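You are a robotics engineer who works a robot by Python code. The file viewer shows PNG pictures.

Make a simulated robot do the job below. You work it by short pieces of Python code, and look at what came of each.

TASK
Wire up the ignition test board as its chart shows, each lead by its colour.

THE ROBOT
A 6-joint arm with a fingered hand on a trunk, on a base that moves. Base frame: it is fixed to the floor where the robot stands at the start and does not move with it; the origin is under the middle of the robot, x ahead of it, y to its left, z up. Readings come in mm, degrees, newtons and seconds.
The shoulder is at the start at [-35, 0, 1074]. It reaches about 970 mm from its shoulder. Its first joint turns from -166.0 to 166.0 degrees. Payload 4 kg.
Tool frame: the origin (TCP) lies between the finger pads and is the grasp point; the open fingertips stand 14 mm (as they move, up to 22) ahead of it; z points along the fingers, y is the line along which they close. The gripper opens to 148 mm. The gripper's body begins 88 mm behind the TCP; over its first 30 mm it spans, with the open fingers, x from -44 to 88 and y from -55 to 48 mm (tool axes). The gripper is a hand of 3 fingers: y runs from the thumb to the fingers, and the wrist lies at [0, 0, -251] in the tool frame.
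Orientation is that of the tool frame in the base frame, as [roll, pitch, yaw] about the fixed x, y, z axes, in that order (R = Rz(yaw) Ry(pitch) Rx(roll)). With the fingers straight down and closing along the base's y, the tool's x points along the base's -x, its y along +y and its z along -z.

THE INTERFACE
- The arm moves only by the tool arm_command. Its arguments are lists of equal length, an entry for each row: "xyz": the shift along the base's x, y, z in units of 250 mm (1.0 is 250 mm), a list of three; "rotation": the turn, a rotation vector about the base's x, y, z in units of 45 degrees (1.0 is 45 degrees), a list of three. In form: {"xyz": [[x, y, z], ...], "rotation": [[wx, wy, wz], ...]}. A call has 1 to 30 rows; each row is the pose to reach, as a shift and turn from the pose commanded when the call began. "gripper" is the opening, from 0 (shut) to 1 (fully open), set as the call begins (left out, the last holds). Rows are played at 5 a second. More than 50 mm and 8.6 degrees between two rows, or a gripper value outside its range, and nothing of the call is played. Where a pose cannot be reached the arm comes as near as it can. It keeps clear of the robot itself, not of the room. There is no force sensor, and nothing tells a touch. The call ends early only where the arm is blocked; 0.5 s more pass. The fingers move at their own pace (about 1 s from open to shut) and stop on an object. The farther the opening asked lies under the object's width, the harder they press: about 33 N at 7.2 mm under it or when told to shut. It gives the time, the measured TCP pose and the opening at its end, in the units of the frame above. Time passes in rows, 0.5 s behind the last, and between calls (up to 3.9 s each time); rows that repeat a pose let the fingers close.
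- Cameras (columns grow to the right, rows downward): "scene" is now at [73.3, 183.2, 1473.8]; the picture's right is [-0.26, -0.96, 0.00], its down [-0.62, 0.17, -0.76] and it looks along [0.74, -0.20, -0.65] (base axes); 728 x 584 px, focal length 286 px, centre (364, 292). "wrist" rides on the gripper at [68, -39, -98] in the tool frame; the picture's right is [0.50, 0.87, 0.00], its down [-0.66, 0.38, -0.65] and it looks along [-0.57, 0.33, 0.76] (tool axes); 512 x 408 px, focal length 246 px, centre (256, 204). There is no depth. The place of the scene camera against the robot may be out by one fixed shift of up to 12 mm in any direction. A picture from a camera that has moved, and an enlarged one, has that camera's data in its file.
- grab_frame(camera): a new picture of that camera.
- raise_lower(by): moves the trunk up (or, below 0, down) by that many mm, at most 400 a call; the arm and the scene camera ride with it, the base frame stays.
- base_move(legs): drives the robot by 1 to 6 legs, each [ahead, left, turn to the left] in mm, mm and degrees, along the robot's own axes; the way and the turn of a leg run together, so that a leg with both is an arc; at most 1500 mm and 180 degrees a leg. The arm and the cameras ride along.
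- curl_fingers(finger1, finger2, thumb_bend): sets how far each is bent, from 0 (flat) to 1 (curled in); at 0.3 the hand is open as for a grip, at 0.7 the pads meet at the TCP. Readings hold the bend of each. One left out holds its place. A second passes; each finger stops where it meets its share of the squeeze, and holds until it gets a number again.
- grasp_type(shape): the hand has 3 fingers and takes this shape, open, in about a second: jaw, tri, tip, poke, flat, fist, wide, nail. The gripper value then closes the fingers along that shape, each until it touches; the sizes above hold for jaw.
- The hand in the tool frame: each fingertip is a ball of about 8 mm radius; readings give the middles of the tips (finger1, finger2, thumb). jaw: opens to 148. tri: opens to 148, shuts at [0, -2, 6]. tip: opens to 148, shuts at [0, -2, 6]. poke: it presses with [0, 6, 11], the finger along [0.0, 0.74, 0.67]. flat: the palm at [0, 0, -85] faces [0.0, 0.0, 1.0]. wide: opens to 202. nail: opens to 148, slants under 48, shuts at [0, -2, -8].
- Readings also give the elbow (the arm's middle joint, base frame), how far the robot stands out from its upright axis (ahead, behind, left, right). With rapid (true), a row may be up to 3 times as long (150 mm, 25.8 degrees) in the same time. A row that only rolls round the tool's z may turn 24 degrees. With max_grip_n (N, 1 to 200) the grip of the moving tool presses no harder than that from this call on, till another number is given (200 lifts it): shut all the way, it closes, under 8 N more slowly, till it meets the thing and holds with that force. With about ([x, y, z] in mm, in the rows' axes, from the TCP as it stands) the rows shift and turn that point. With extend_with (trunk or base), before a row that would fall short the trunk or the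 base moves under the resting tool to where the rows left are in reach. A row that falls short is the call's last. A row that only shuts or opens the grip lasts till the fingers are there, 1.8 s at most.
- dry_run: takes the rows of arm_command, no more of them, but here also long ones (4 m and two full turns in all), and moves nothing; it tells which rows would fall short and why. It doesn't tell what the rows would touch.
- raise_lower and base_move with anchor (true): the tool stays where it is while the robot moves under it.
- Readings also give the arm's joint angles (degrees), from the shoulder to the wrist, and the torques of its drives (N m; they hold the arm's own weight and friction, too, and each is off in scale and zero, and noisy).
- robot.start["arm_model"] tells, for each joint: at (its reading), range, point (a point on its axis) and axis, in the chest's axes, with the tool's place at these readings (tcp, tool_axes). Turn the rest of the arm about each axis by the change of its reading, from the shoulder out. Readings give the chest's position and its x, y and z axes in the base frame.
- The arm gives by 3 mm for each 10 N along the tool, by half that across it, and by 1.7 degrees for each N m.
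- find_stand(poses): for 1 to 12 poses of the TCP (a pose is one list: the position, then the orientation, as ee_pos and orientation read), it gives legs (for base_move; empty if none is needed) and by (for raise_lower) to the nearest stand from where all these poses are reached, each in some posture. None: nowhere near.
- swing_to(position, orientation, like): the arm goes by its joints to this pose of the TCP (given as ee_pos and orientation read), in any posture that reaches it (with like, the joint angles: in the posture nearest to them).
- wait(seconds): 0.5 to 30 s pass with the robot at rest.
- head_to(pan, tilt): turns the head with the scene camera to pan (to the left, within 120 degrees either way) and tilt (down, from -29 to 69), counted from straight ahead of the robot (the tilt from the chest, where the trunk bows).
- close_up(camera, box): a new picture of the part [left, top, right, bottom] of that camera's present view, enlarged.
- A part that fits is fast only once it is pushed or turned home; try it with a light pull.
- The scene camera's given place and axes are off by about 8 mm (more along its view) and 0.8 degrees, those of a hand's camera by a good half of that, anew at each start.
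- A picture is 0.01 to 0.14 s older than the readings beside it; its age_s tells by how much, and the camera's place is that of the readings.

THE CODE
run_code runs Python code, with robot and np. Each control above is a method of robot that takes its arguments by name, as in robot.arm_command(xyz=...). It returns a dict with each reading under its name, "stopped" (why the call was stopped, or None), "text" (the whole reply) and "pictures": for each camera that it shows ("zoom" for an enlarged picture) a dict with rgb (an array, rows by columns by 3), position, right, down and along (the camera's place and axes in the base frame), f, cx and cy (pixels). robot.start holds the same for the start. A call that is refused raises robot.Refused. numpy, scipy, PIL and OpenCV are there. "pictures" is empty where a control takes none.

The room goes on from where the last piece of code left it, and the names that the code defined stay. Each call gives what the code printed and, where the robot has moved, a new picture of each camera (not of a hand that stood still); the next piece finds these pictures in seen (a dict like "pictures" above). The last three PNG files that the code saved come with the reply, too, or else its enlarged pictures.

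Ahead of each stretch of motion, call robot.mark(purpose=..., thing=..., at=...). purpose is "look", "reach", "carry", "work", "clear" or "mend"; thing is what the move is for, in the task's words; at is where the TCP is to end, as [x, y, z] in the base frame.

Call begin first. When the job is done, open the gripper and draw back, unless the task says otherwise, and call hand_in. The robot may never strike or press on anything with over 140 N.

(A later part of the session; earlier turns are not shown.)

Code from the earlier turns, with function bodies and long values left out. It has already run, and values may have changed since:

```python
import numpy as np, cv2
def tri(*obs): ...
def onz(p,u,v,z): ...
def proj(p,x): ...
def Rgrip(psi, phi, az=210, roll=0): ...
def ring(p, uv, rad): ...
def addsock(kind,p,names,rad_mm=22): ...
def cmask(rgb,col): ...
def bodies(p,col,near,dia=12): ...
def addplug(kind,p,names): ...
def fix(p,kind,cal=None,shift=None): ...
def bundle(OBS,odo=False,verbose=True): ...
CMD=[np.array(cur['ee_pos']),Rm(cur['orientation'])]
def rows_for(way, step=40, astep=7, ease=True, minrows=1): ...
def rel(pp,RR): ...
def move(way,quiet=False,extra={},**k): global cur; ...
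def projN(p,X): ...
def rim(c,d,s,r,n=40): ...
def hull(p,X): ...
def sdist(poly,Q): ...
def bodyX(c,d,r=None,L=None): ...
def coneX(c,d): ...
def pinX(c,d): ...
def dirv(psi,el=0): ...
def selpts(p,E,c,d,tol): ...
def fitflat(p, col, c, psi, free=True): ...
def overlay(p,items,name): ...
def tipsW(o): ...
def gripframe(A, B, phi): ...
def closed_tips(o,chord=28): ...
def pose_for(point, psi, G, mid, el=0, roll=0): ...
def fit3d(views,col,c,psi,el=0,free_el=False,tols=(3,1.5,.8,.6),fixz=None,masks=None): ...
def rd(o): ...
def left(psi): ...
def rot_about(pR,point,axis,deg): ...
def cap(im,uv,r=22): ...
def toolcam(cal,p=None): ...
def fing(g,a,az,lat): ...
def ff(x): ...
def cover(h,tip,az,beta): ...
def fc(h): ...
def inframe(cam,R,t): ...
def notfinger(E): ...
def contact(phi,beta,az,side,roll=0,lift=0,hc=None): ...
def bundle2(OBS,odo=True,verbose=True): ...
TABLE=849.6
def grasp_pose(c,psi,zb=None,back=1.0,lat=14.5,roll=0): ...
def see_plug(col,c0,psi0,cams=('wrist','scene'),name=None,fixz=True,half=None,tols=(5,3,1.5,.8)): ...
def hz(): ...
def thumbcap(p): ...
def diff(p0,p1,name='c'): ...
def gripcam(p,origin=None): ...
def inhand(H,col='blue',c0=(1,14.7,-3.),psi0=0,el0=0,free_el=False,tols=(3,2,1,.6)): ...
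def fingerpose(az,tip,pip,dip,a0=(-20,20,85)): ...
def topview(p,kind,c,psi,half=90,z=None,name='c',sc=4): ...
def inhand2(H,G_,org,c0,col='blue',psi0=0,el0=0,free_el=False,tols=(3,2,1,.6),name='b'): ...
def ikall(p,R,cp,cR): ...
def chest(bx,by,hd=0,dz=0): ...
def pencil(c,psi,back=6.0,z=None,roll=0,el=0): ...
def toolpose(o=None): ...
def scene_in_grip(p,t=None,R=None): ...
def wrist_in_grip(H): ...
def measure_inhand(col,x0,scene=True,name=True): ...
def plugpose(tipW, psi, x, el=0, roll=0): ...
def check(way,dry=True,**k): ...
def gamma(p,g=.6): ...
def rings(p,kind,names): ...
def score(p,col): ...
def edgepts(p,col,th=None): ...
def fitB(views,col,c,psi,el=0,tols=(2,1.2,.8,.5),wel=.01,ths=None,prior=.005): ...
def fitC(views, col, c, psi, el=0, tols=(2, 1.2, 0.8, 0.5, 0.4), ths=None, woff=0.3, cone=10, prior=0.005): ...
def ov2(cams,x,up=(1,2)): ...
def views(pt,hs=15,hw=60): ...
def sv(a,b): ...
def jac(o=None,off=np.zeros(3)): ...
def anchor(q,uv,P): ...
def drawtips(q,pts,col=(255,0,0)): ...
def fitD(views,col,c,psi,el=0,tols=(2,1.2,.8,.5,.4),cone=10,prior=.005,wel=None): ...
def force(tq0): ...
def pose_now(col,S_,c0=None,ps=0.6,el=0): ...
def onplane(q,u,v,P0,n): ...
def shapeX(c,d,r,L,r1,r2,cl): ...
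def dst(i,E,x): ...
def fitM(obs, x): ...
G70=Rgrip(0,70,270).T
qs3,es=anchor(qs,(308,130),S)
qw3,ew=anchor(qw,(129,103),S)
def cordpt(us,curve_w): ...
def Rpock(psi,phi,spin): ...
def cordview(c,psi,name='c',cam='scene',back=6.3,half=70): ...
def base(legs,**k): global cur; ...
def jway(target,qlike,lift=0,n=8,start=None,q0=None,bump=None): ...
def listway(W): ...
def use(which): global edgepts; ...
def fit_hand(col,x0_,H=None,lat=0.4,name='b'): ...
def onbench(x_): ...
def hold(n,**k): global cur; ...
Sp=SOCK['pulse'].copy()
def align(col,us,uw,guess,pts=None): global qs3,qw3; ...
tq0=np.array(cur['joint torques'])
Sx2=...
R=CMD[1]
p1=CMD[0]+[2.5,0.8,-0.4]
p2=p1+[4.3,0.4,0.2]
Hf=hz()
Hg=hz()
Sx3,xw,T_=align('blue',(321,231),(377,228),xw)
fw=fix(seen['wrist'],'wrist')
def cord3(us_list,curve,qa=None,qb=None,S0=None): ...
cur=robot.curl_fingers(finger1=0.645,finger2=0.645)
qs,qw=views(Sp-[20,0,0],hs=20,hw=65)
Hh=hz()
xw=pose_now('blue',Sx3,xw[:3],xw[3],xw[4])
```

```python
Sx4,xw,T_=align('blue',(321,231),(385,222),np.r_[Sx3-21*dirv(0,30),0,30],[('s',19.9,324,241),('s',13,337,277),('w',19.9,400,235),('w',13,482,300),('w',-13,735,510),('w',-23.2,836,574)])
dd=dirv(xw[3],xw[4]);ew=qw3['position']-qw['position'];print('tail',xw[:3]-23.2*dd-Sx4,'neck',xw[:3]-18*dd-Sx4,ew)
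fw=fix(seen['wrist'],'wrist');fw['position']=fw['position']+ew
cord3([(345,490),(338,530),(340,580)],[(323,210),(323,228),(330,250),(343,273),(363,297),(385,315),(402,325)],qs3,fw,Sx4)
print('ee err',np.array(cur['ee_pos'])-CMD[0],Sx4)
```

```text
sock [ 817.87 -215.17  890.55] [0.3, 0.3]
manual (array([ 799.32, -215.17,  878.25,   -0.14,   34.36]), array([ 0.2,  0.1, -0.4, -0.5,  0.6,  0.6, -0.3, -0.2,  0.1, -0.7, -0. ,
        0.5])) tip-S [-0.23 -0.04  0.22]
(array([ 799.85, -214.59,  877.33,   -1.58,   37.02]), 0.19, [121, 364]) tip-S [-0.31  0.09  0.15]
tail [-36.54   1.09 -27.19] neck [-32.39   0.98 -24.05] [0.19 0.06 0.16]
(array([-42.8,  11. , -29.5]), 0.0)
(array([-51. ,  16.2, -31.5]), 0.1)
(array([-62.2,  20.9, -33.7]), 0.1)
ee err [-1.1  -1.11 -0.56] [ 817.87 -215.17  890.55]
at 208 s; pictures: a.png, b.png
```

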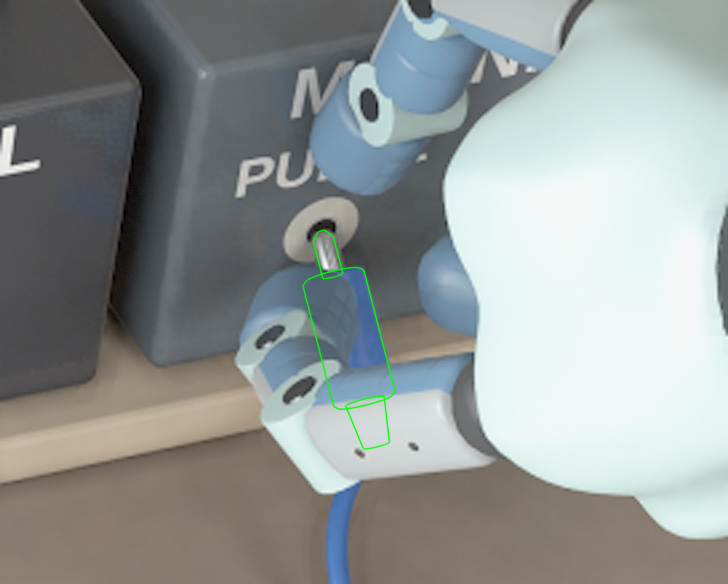

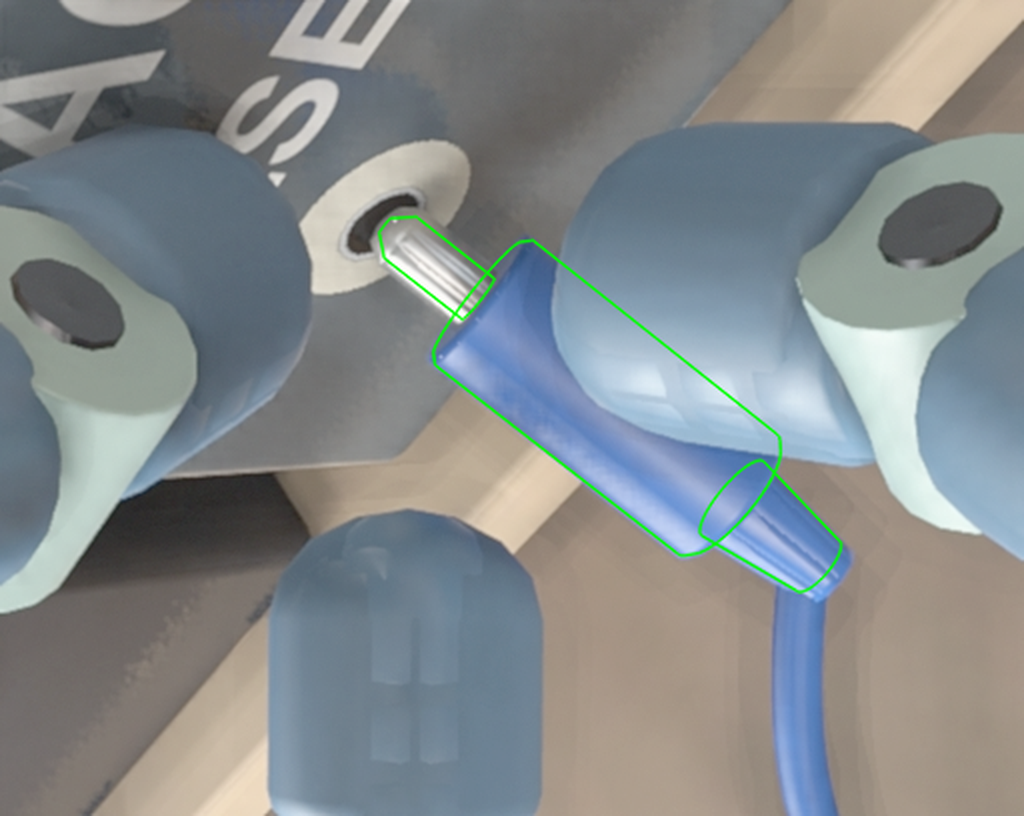

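```python
Sp=Sx4.copy();OFF=np.array([-0.3,-1.3,-0.4])
cP=np.array([799.6,-214.8,877.7]);dP=dirv(-1,36);nP=np.array([-dP[2],0,dP[0]])
F75=np.array([0,7.5,6.])
p,R=pose_for(cP-5*dP-1*nP-OFF,0.6,G70,F75)
pm,Rm_=pose_for(Sp+[-27,0.3,-5]-OFF,0.6,Rgrip(0,64,270).T,F75)
qq=check([(pm,Rm_),(p,R)],step=8,astep=4,dry=False)
robot.mark(purpose='mend',thing='blue plug at MAGNETO PULSE: pinch it across its middle',at=[float(v) for v in p])
o=move([(pm,Rm_),(p,R)],step=8,astep=4,extra={'max_grip_n':20})
qs,qw=views(Sp-[20,0,12],hs=20,hw=65);sv(qs,qw)
xw=pose_now('blue',Sp,cP,-1,36);t,R_=toolpose();dd=dirv(xw[3],xw[4]);v=t+R_@F75-xw[:3];print('pinch pt along',v@dd,'left',v[1],'up',v@nP)
```

```text
q min [ 26.  38.  96. 123.  30.  19.   0.] max [ 26.  45. 100. 145.  49.  41.   0.] end [ 26.  45. 100. 145.  49.  19.   0.] maxstep 8.847633083071528
t 209.1 pos [793.0, -214.6, 882.9] err [-0.37 -1.14 -0.55] aerr [-0.   0.3 -0. ] 
 q [25.8, 45.3, 0.0, 99.8, 145.0, 49.0, 19.5] tips [[15.7, 10.6, 6.0], [-16.4, 8.9, 6.1], [0.6, -18.4, 5.5]] [0.64, 0.64, 0.65] base [134.8, 10.2, 0.4] chest [68.7, 7.1, 1079.3]
(array([ 802.3 , -215.42,  875.58,    0.21,   39.77]), 0.23, [361, 510]) tip-S [ 1.49 -0.19 -0.77] 
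tips [[-22.76 -15.11 -19.67]
 [-22.41  17.   -18.11]
 [-13.32   0.09   7.7 ]]
pinch pt along -5.9673712004727895 left 0.8500100533022419 up 2.2325378164497516
at 209 s; pictures: scene, wrist, a.png, b.png
```

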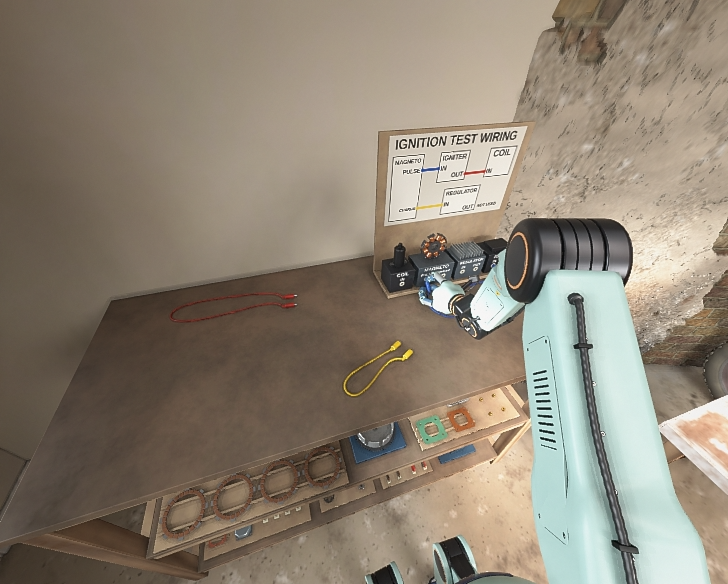

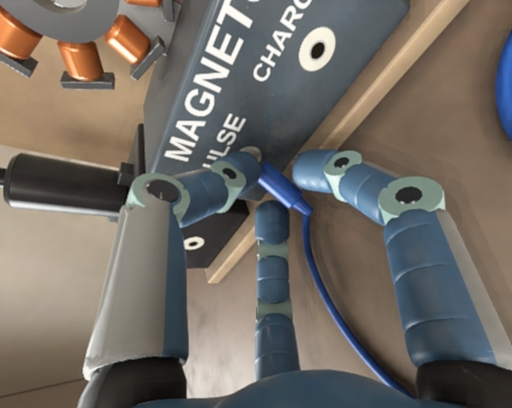

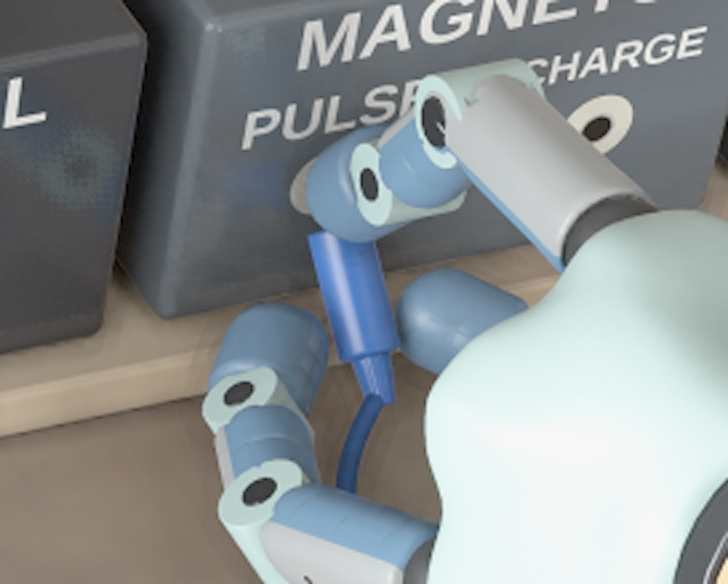

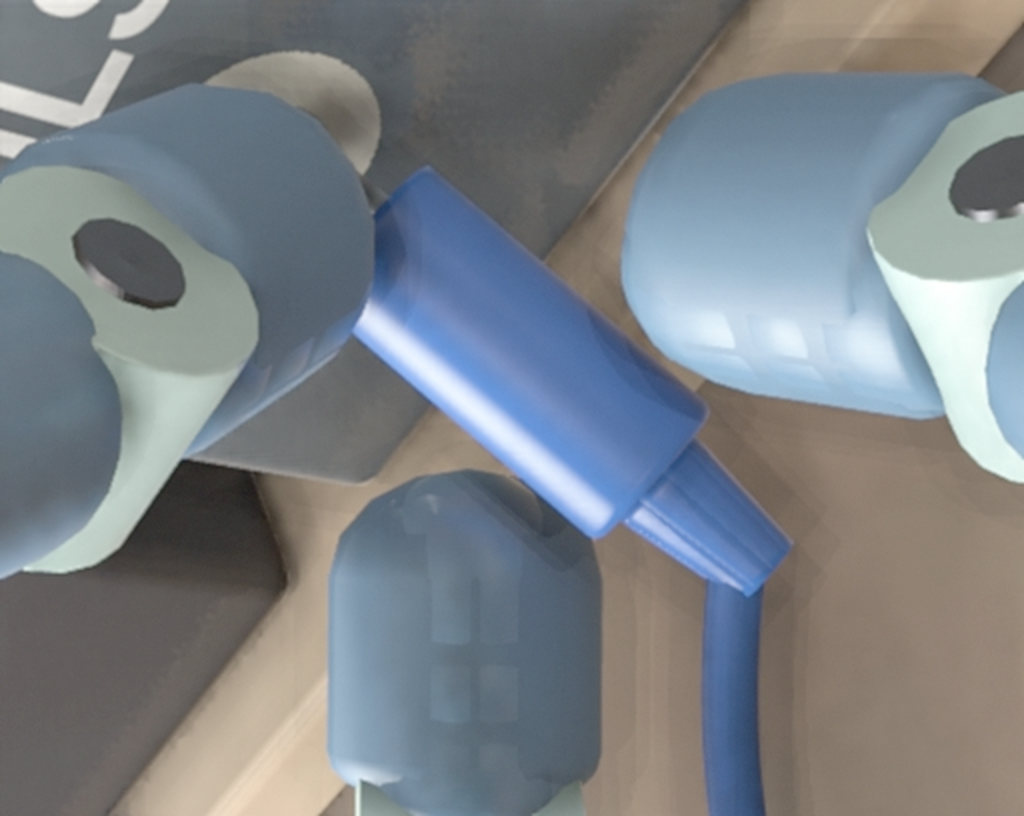

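```python
p=CMD[0]+[2.0,-0.6,-1.6]
o=move([(p,CMD[1])],step=4);Hi=hz()
cur=robot.curl_fingers(finger1=0.68,finger2=0.68);rd(cur)
qs,qw=views(Sp-[20,0,12],hs=20,hw=65);sv(qs,qw);Hj=hz();diff(Hi,Hj);tq0=np.array(cur['joint torques'])
xw=pose_now('blue',Sp,xw[:3],xw[3],xw[4]);dd=dirv(xw[3],xw[4]);v=tipsW(cur)[:2].mean(0)-xw[:3];print('pinch pt along',v@dd,'left',v[1],'up',v@[-dd[2],0,dd[0]])
```

```text
t 209.5 pos [794.8, -216.5, 881.2] err [-0.57 -2.44 -0.65] aerr [-0.   0.3 -0. ] 
 q [25.8, 45.6, 0.0, 99.3, 144.8, 48.8, 19.8] tips [[15.7, 10.6, 6.0], [-16.4, 8.9, 6.1], [0.6, -18.4, 5.5]] [0.64, 0.64, 0.65] base [134.8, 10.1, 0.4] chest [68.8, 7.0, 1079.3]
210.9 [0.68, 0.68, 0.65] [[10.0, 6.2, 6.0], [-10.5, 4.9, 5.5], [0.6, -18.4, 5.5]]
(array([ 799.24, -211.17,  878.12,   16.39,   43.78]), 0.28, [55, 138]) tip-S [-3.25  8.52  2.93] 
tips [[-19.79 -11.09 -17.25]
 [-20.02   9.4  -15.85]
 [-11.82  -1.61   6.  ]]
pinch pt along -4.719719097377713 left -4.8449967942461 up -1.9680847981701173
at 211 s; pictures: scene, wrist, a.png, b.png, c.png
```

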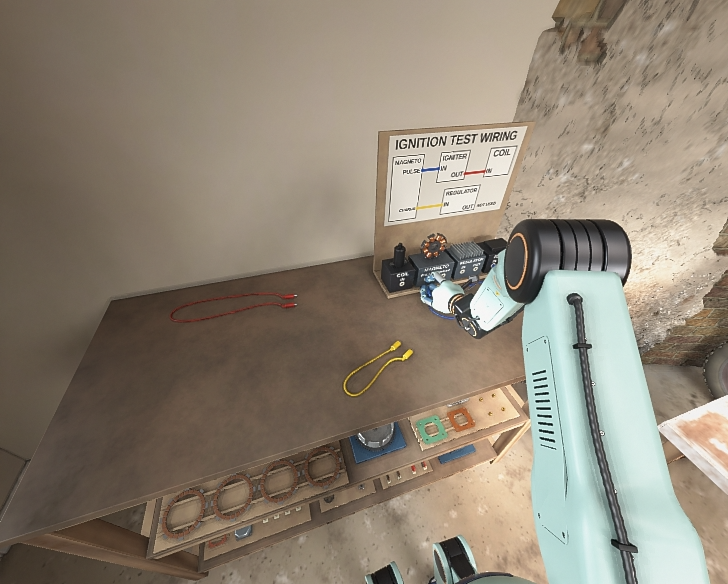

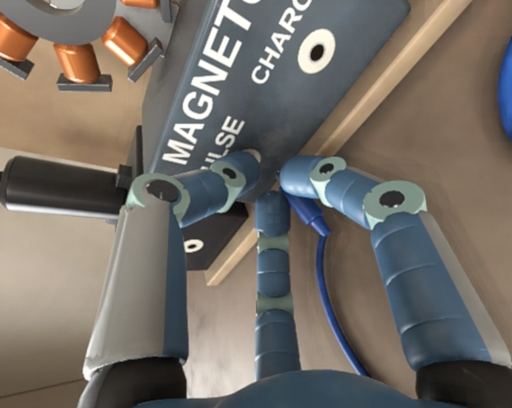

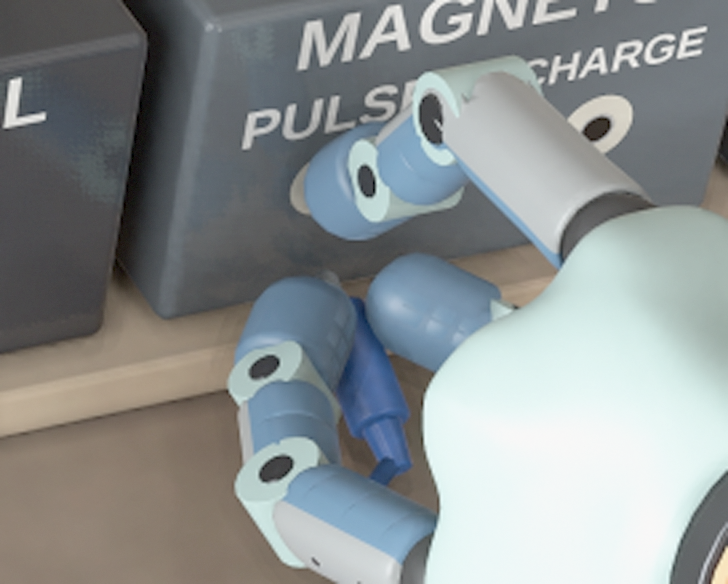

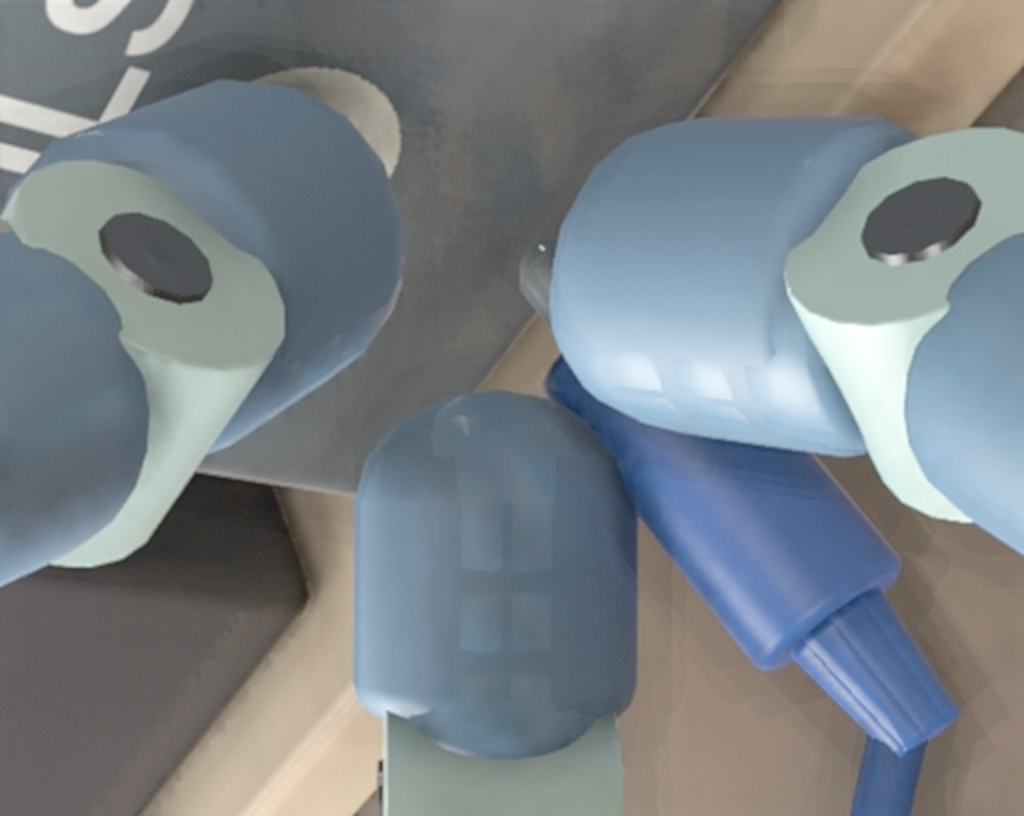

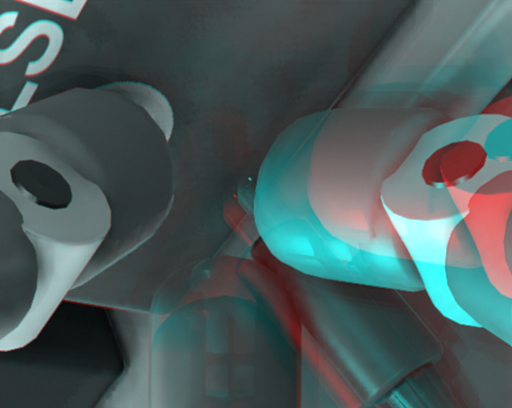

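```python
r=fitM([(qs,19.9,330,283),(qs,-13,378,423),(qs,-23.2,398,467),(qw,19.9,277,138),(qw,-13,414,306),(qw,-23.2,465,365)],np.r_[Sp+[-25,0,-28],0,20]);print(r)
r=fitD([qs,qw],'blue',r[0][:3],r[0][3],r[0][4],tols=(1.5,1,.6,.5),cone=10.2);xw=r[0];dd=dirv(xw[3],xw[4]);print(r,'centre',xw[:3]-Sp,'tip',xw[:3]+22.2*dd-Sp,'tail',xw[:3]-23.2*dd-Sp,'bench',TABLE-Sp[2])
ov2([qs,qw],xw)
fw=fix(seen['wrist'],'wrist')
cord3([(385,472),(378,482)],[(323,235),(320,252),(324,280),(333,315),(345,347),(362,376)],qs,fw,Sp)
for uv in [(323,235),(320,252),(324,280),(333,315),(345,347),(362,376)]: print((onz(fw,*uv,TABLE+2.3)-Sp).round())
# ledge edge
for uv in [(100,452),(0,478)]: print('ledge foot',onz(qs,*uv,TABLE)-Sp)
print(tri((qs,0,392),(qw,0,0))[0] if 0 else '',onz(qs,0,392,TABLE+10)-Sp,onz(qs,0,434,TABLE)-Sp)
```

```text
(array([ 794.99, -215.77,  861.14,   -2.12,   22.05]), array([-0.6, -0.4,  0.6,  0.3,  0.1,  0.6, -0. , -0.5,  0.1,  0.1, -0.5,
        0. ]))
(array([ 794.74, -215.42,  860.88,   -1.25,   21.17]), 0.2, [256, 351]) centre [-23.13  -0.25 -29.67] tip [ -2.43  -0.7  -21.66] tail [-44.76   0.22 -38.05] bench -40.950303259214934
(array([-44.5,   3.3, -37.7]), 0.0)
(array([-46.4,   5.7, -38.1]), 0.0)
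[-43.   3. -39.]
[-50.  10. -39.]
[-63.  16. -39.]
[-80.  20. -39.]
[-94.  22. -39.]
[-106.   20.  -39.]
ledge foot [-20.02  53.06 -40.95]
ledge foot [-21.45  75.26 -40.95]
 [ -7.85  70.56 -30.95] [ -9.43  70.08 -40.95]
at 211 s; pictures: a.png, b.png
```

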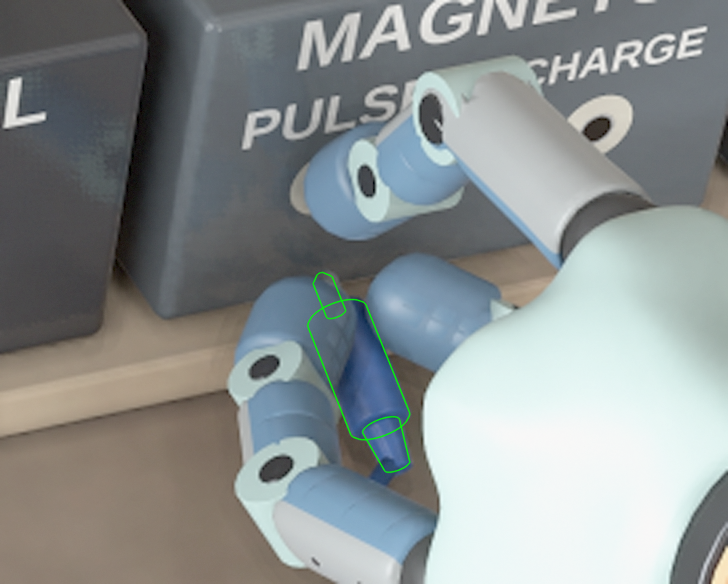

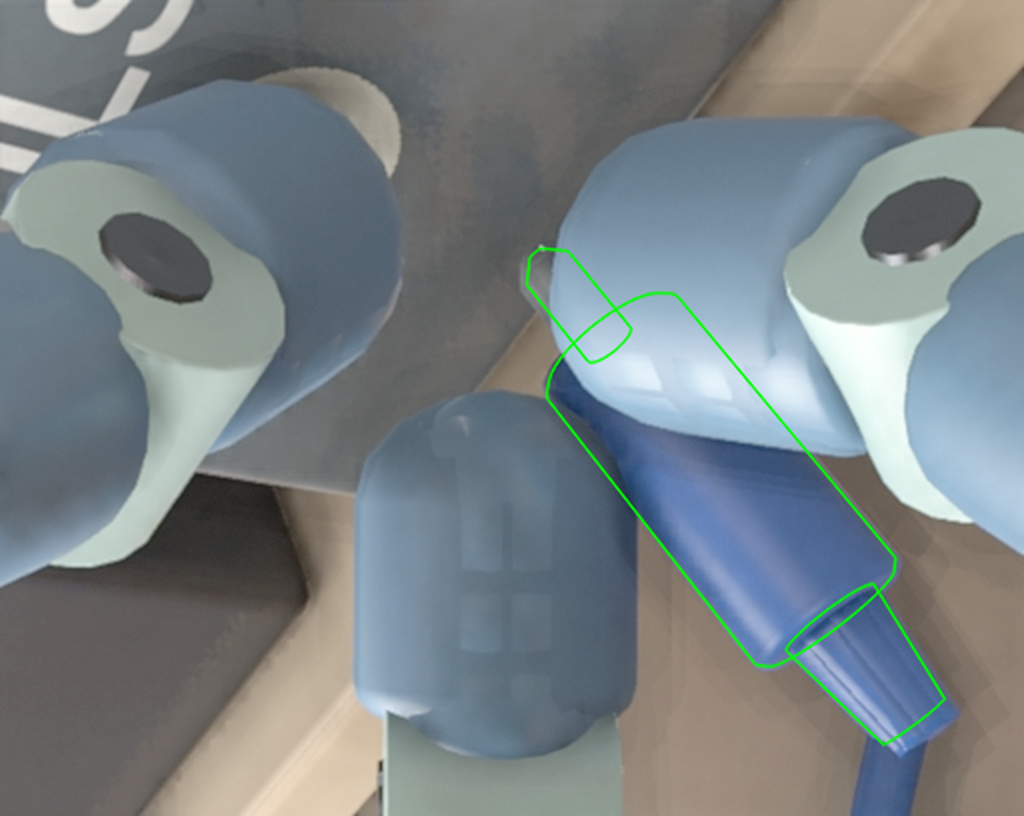

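```python
cP=xw[:3].copy();dP=dd.copy();OFF=np.array([-0.4,-1.5,-0.6])
G57=Rgrip(0,57,270).T
pt=cP-4*dP;pt[2]=TABLE+10.6
p,R=pose_for(pt-OFF,-0.5,G57,F75)
pm,Rm_=pose_for(pt-OFF+[-0.5,0,8],0,Rgrip(0,61,270).T,F75)
robot.mark(purpose='mend',thing='blue plug at the base plate: pinch it across its middle',at=[float(v) for v in p])
cur=robot.curl_fingers(finger1=0.645,finger2=0.645);rd(cur)
o=move([(pm,Rm_),(p,R)],step=6,astep=4)
qs,qw=views(Sp-[22,0,25],hs=20,hw=65);sv(qs,qw)
xw=pose_now('blue',Sp,cP,-1,21);t,R_=toolpose();dd=dirv(xw[3],xw[4]);v=t+R_@F75-xw[:3];print('pinch pt along',v@dd,'left',v[1],'up',v@[-dd[2],0,dd[0]])
```

```text
211.9 [0.64, 0.64, 0.65] [[16.4, 9.2, 6.2], [-16.3, 10.1, 6.5], [0.6, -18.4, 5.5]]
t 213.4 pos [790.1, -215.1, 869.7] err [-0.36 -1.27 -0.66] aerr [0.2 0.3 0.1] 
 q [24.7, 42.3, 0.0, 96.9, 134.6, 31.9, 30.8] tips [[16.4, 9.2, 6.2], [-17.1, 9.9, 5.8], [0.6, -18.4, 5.5]] [0.64, 0.64, 0.65] base [134.8, 10.2, 0.4] chest [68.6, 7.1, 1079.3]
(array([ 793.78, -214.51,  862.49,   -1.31,   20.57]), 0.26, [350, 595]) tip-S [ -3.31   0.19 -20.26] 
tips [[-27.76 -16.29 -32.  ]
 [-28.24  17.21 -32.25]
 [-13.08  -0.68  -8.49]]
pinch pt along -3.418384048391735 left -0.5655174830648946 up -1.2196345385186995
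at 213 s; pictures: scene, wrist, a.png, b.png
```

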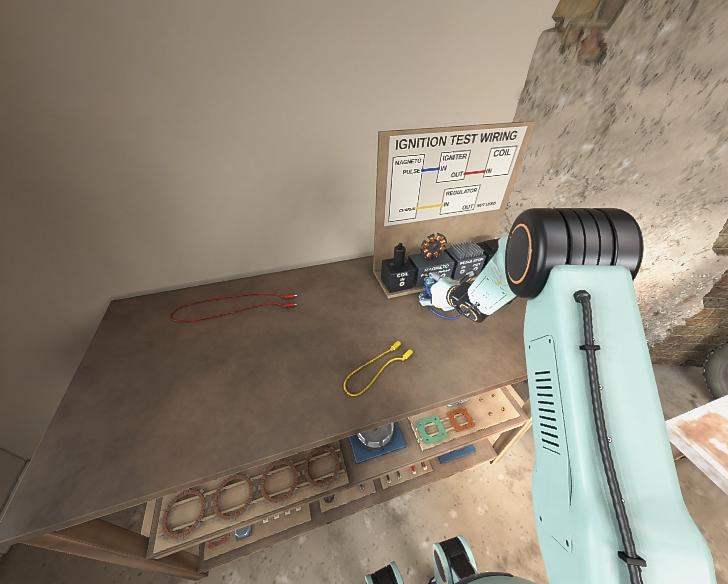

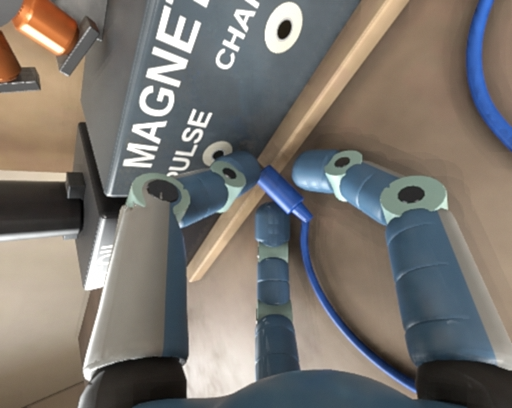

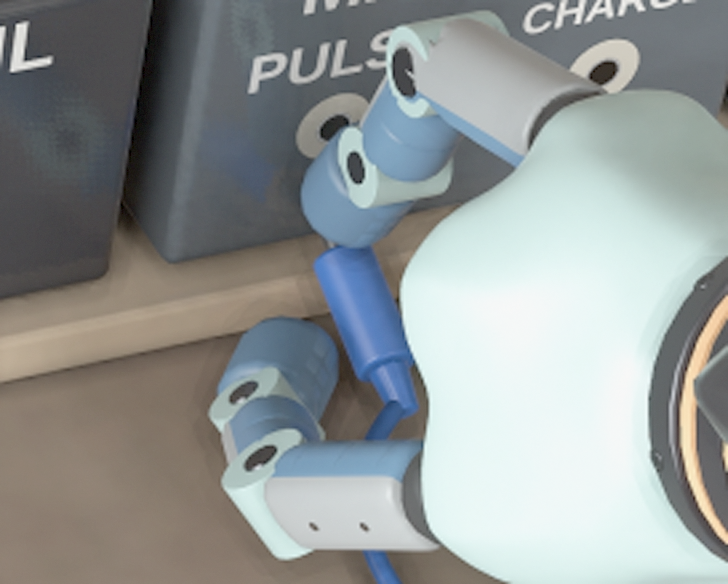

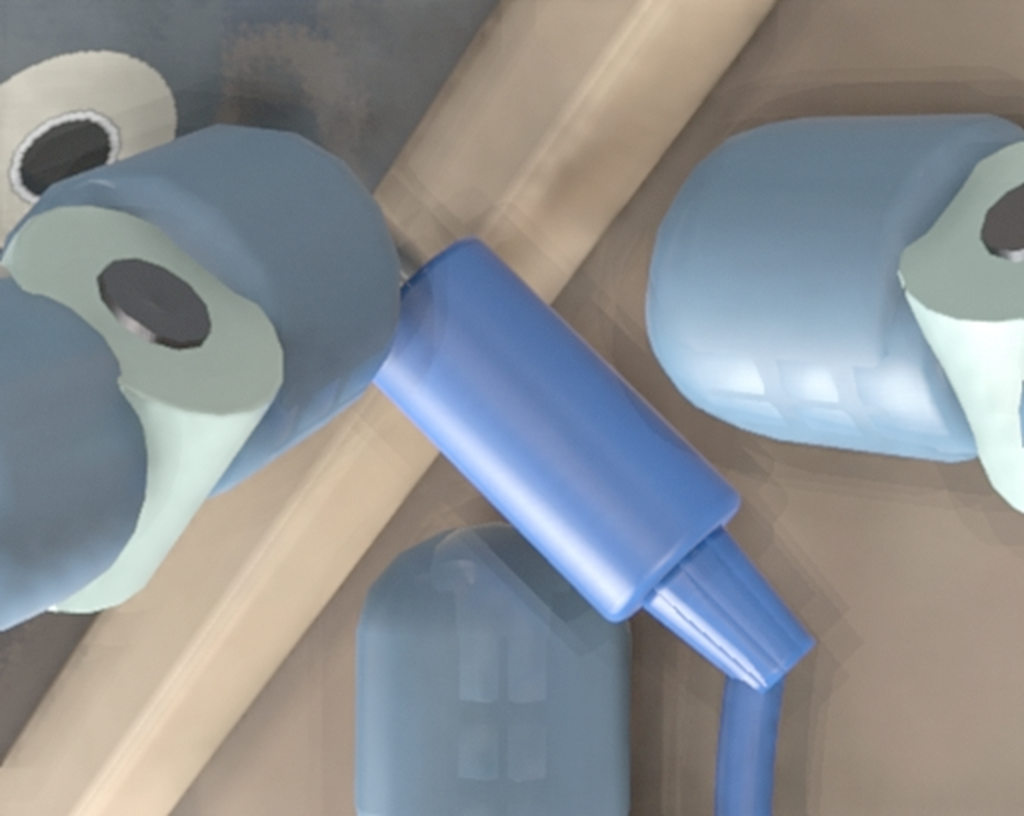

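```python
Hi=hz()
cur=robot.curl_fingers(finger1=0.68,finger2=0.68);rd(cur)
qs,qw=views(Sp-[22,0,25],hs=20,hw=65);sv(qs,qw);Hj=hz();diff(Hi,Hj)
def pinchinfo():
    dd=dirv(xw[3],xw[4]);v=tipsW(cur)[:2].mean(0)-xw[:3];print('pinch pt along',round(v@dd,1),'left',round(v[1],1),'up',round(v@[-dd[2],0,dd[0]],1))
xw=pose_now('blue',Sp,xw[:3],xw[3],xw[4]);pinchinfo()
```

```text
214.5 [0.67, 0.67, 0.65] [[10.9, 5.1, 5.7], [-10.9, 6.1, 5.8], [0.6, -18.4, 5.5]]
(array([ 795.03, -214.08,  864.73,    2.96,   15.38]), 0.28, [216, 464]) tip-S [ -1.46   2.2  -19.93] 
tips [[-25.78 -10.92 -28.58]
 [-26.1   10.89 -29.39]
 [-12.98  -0.78  -8.79]]
pinch pt along -3.9 left -1.1 up -2.2
at 215 s; pictures: scene, wrist, a.png, b.png, c.png
```

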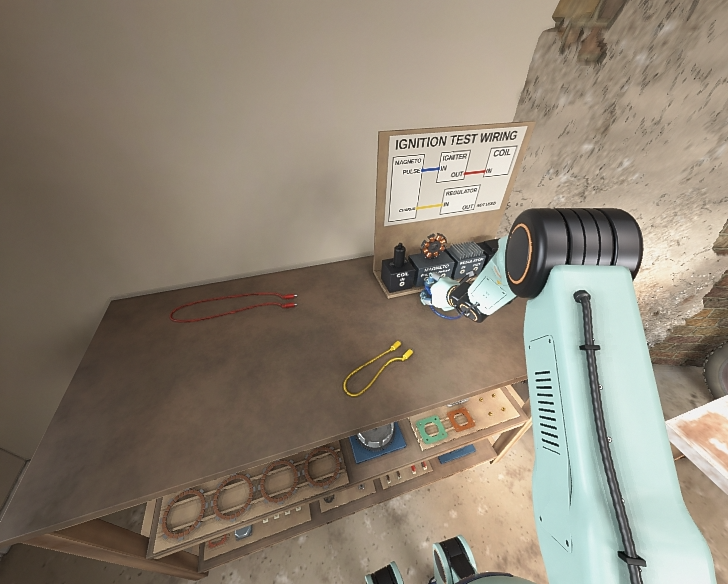

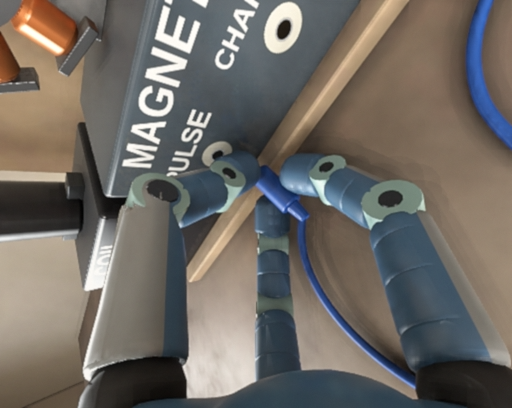

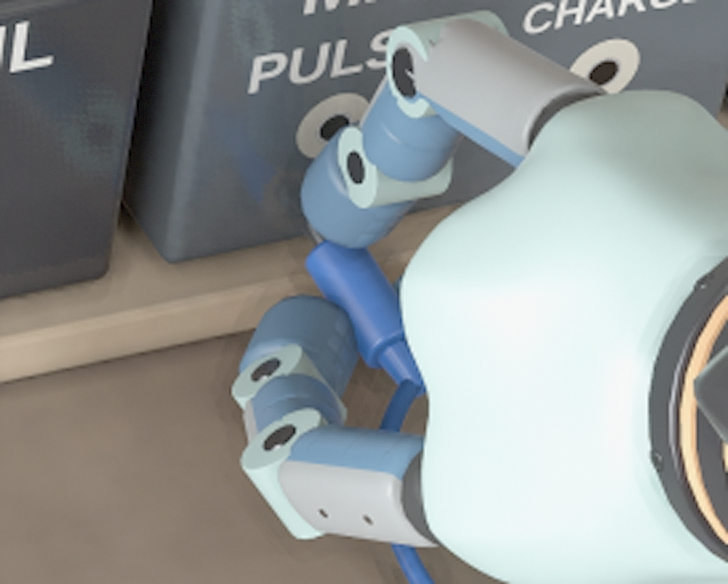

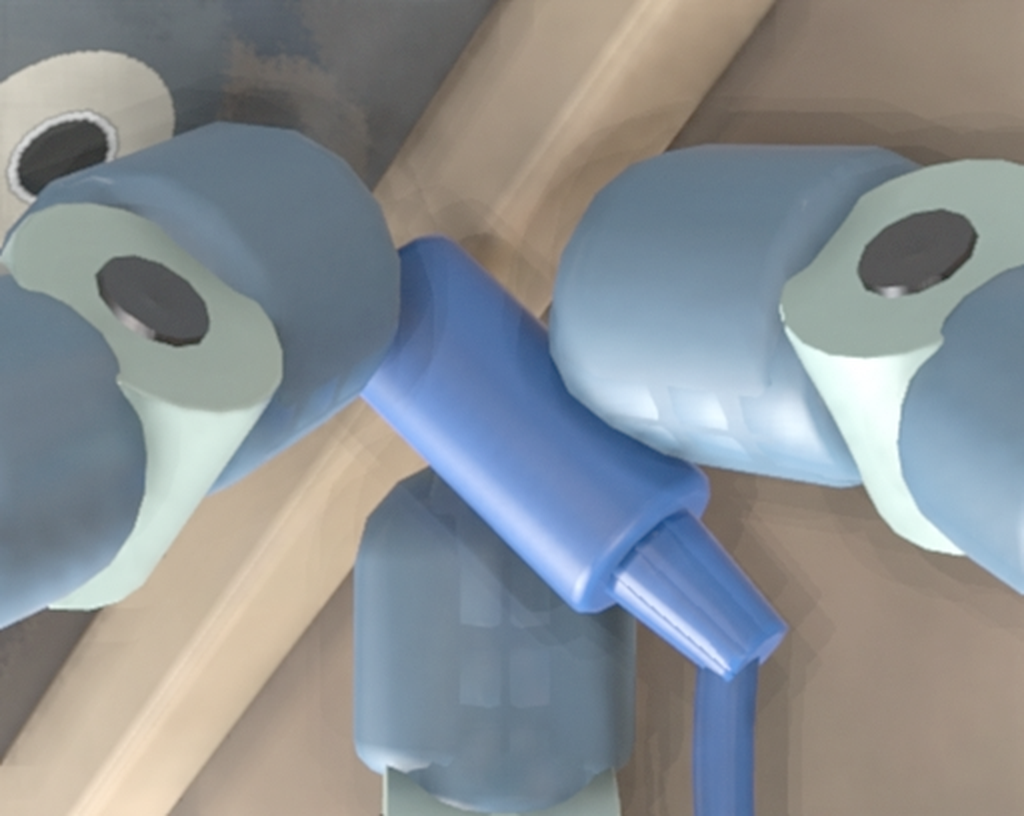

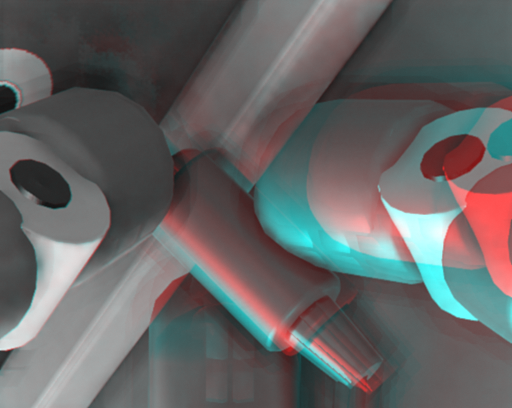

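```python
cur=robot.curl_fingers(finger1=0.69,finger2=0.69);rd(cur)
qs,qw=views(Sp-[22,0,25],hs=20,hw=65);sv(qs,qw);Hk=hz();diff(Hj,Hk)
xw=pose_now('blue',Sp,xw[:3],xw[3],xw[4]);pinchinfo()
```

```text
215.6 [0.67, 0.66, 0.65] [[10.3, 5.4, 6.7], [-11.6, 4.6, 7.2], [0.6, -18.4, 5.5]]
(array([ 795.91, -213.66,  865.22,   -0.94,   12.94]), 0.23, [267, 403]) tip-S [ -0.33   1.15 -20.36] 
tips [[-25.51 -10.32 -29.28]
 [-24.5   11.57 -28.81]
 [-13.38  -0.78  -8.69]]
pinch pt along -3.8 left -0.9 up -2.9
at 216 s; pictures: scene, wrist, a.png, b.png, c.png
```

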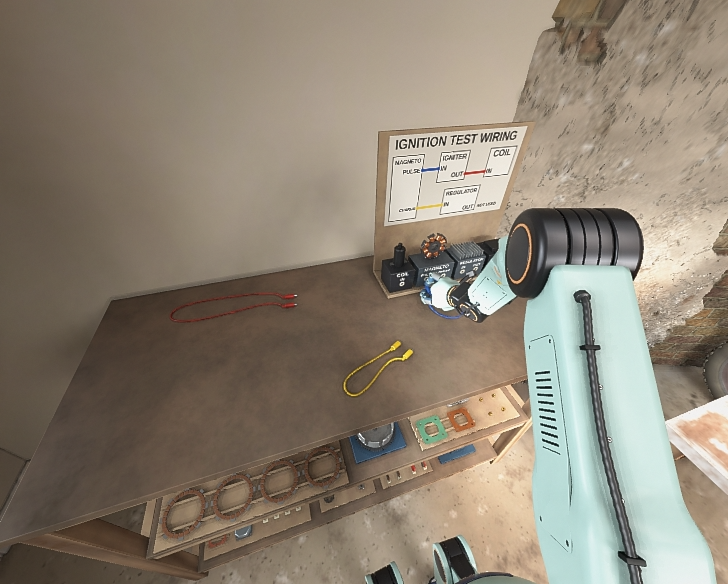

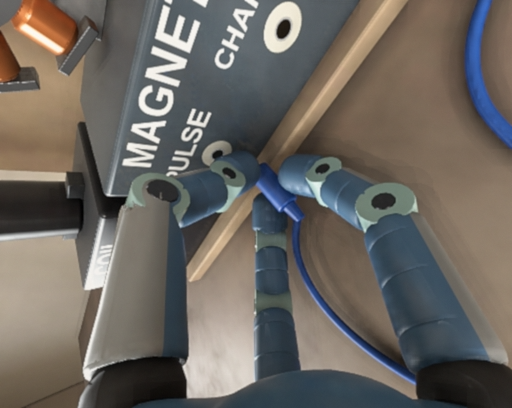

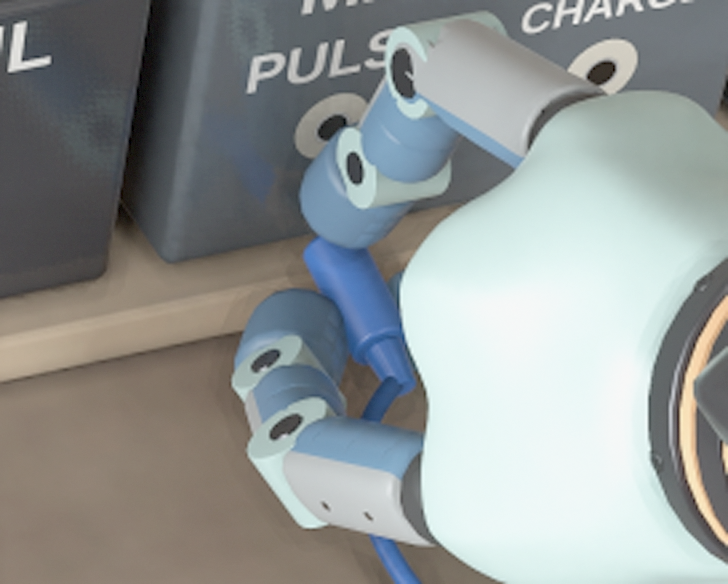

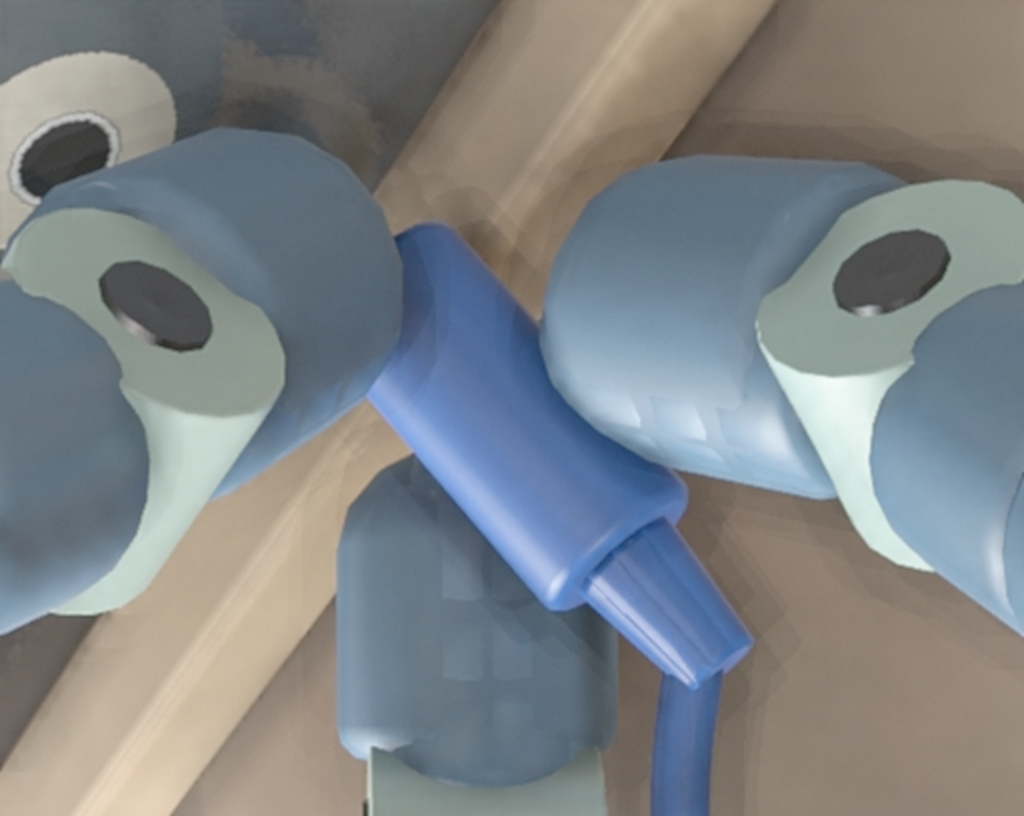

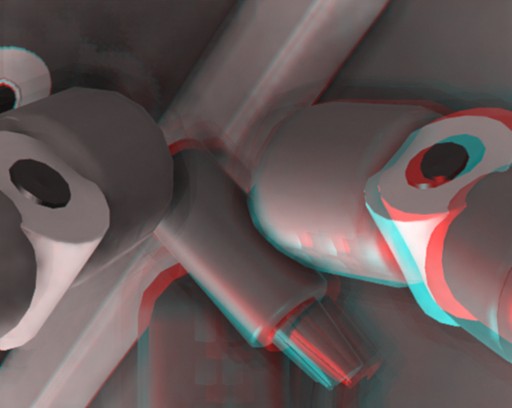

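```python
T_=xw[:3]+22.2*dirv(xw[3],xw[4])
pR=rot_about((CMD[0],CMD[1]),T_,[0,1,0],-4);pR=rot_about(pR,T_,[0,0,1],1)
pe=pR[0]+Sp+[-3.5,0,-1]-T_
pm=CMD[0]+[-4,-0.3,8]
robot.mark(purpose='carry',thing='second blue plug to MAGNETO PULSE',at=[float(v) for v in pe])
o=move([(pm,CMD[1]),(pe,pR[1])],step=7)
qs,qw=views(Sp-[20,0,5],hs=20,hw=65);sv(qs,qw);Hl=hz();diff(Hk,Hl);tq0=np.array(cur['joint torques'])
xw=pose_now('blue',Sp,Sp+[-3.5,0,-1]-22.2*dirv(0,17),0,17);pinchinfo();print(proj(qs,Sp),proj(qw,Sp)*2)
```

```text
t 216.8 pos [786.5, -217.3, 887.5] err [-0.85 -1.85 -0.33] aerr [ 0.26  0.1  -0.3 ] 
 q [25.7, 41.2, 0.0, 98.9, 136.8, 37.0, 28.0] tips [[10.3, 5.4, 6.7], [-11.6, 4.6, 7.2], [0.6, -18.4, 5.5]] [0.67, 0.66, 0.65] base [134.8, 10.2, 0.4] chest [68.7, 7.1, 1079.3]
(array([ 795.79, -216.39,  881.49,   -0.21,   16.32]), 0.23, [301, 426]) tip-S [-0.78 -1.3  -2.82] 
tips [[-28.11 -12.38 -11.08]
 [-27.36   9.52 -10.51]
 [-17.62  -2.75  10.35]]
pinch pt along -5.9 left -0.2 up -0.1
[322.06 211.13] [343.73 203.14]
at 217 s; pictures: scene, wrist, a.png, b.png, c.png
```

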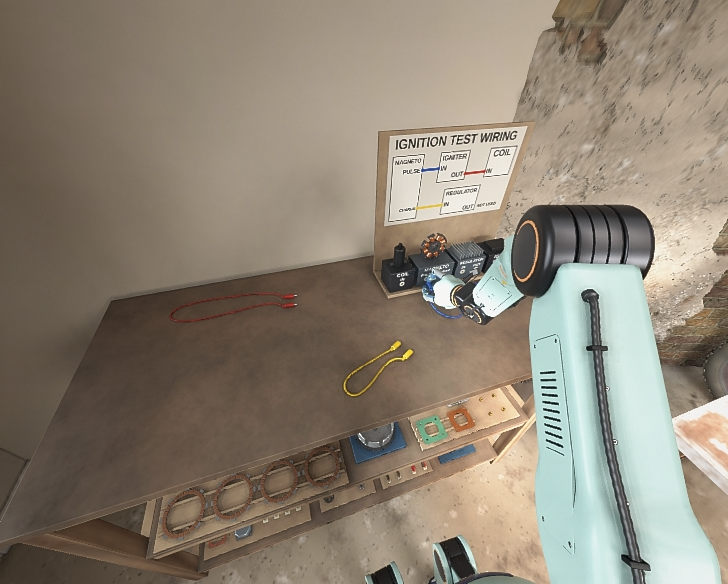

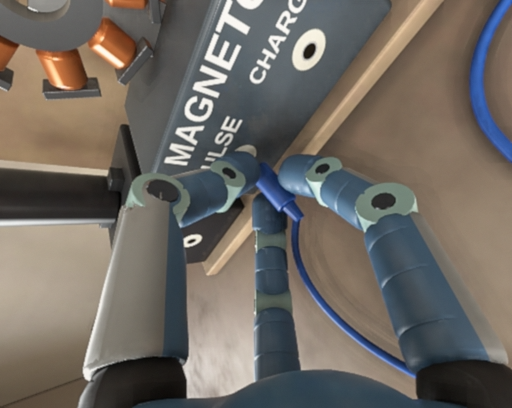

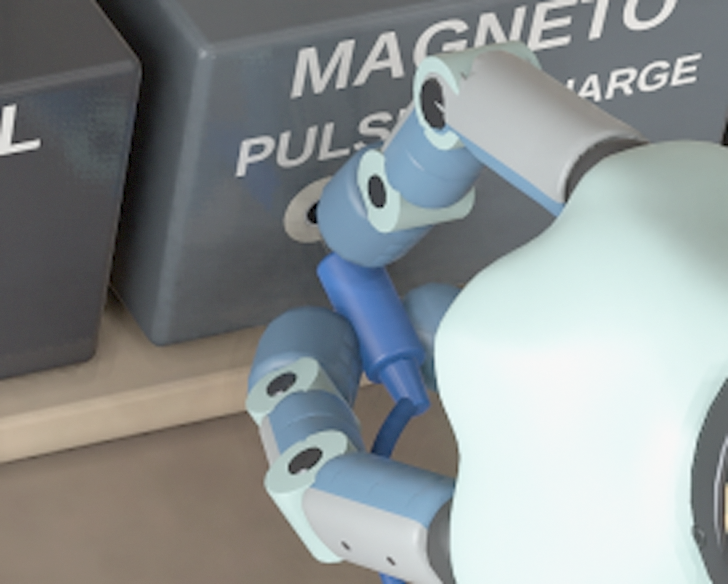

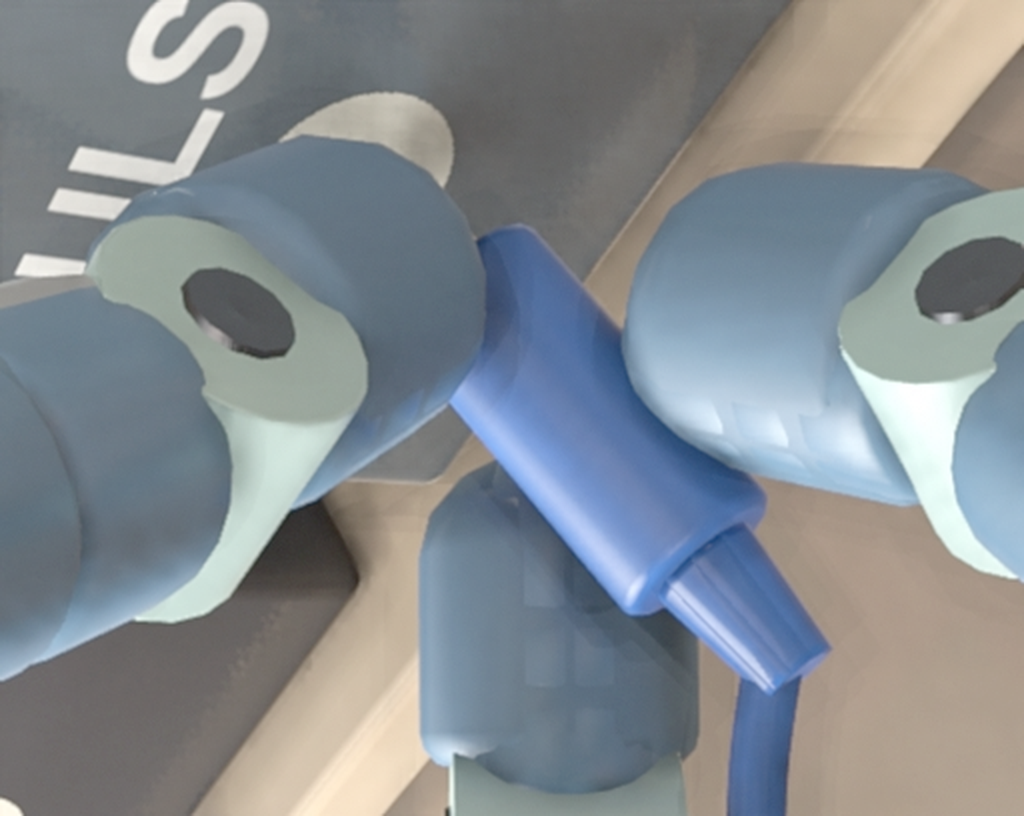

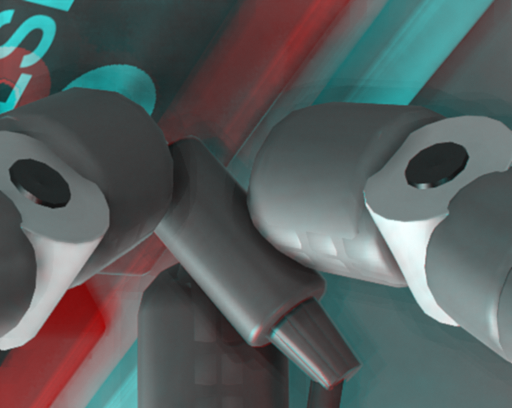

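```python
import inspect
qs,qw=views(Sp-[10,0,0]);sv(qs,qw)
print(proj(qs,Sp),proj(qw,Sp)*2, xw, cur['fingertips'],cur['bend'])
print(tipsW(cur)-Sp)
print(qs['position'],qw['position'])
```

```text
[341.26 261.53] [452.48 303.92] [ 795.79 -216.39  881.49   -0.21   16.32] [[10.3, 5.4, 6.7], [-11.6, 4.6, 7.2], [0.6, -18.4, 5.5]] [0.67, 0.66, 0.65]
[[-28.11 -12.38 -11.08]
 [-27.36   9.52 -10.51]
 [-17.62  -2.75  10.35]]
[ 200.06  187.83 1461.4 ] [ 724.96 -282.62  976.34]
at 217 s; pictures: a.png, b.png
```

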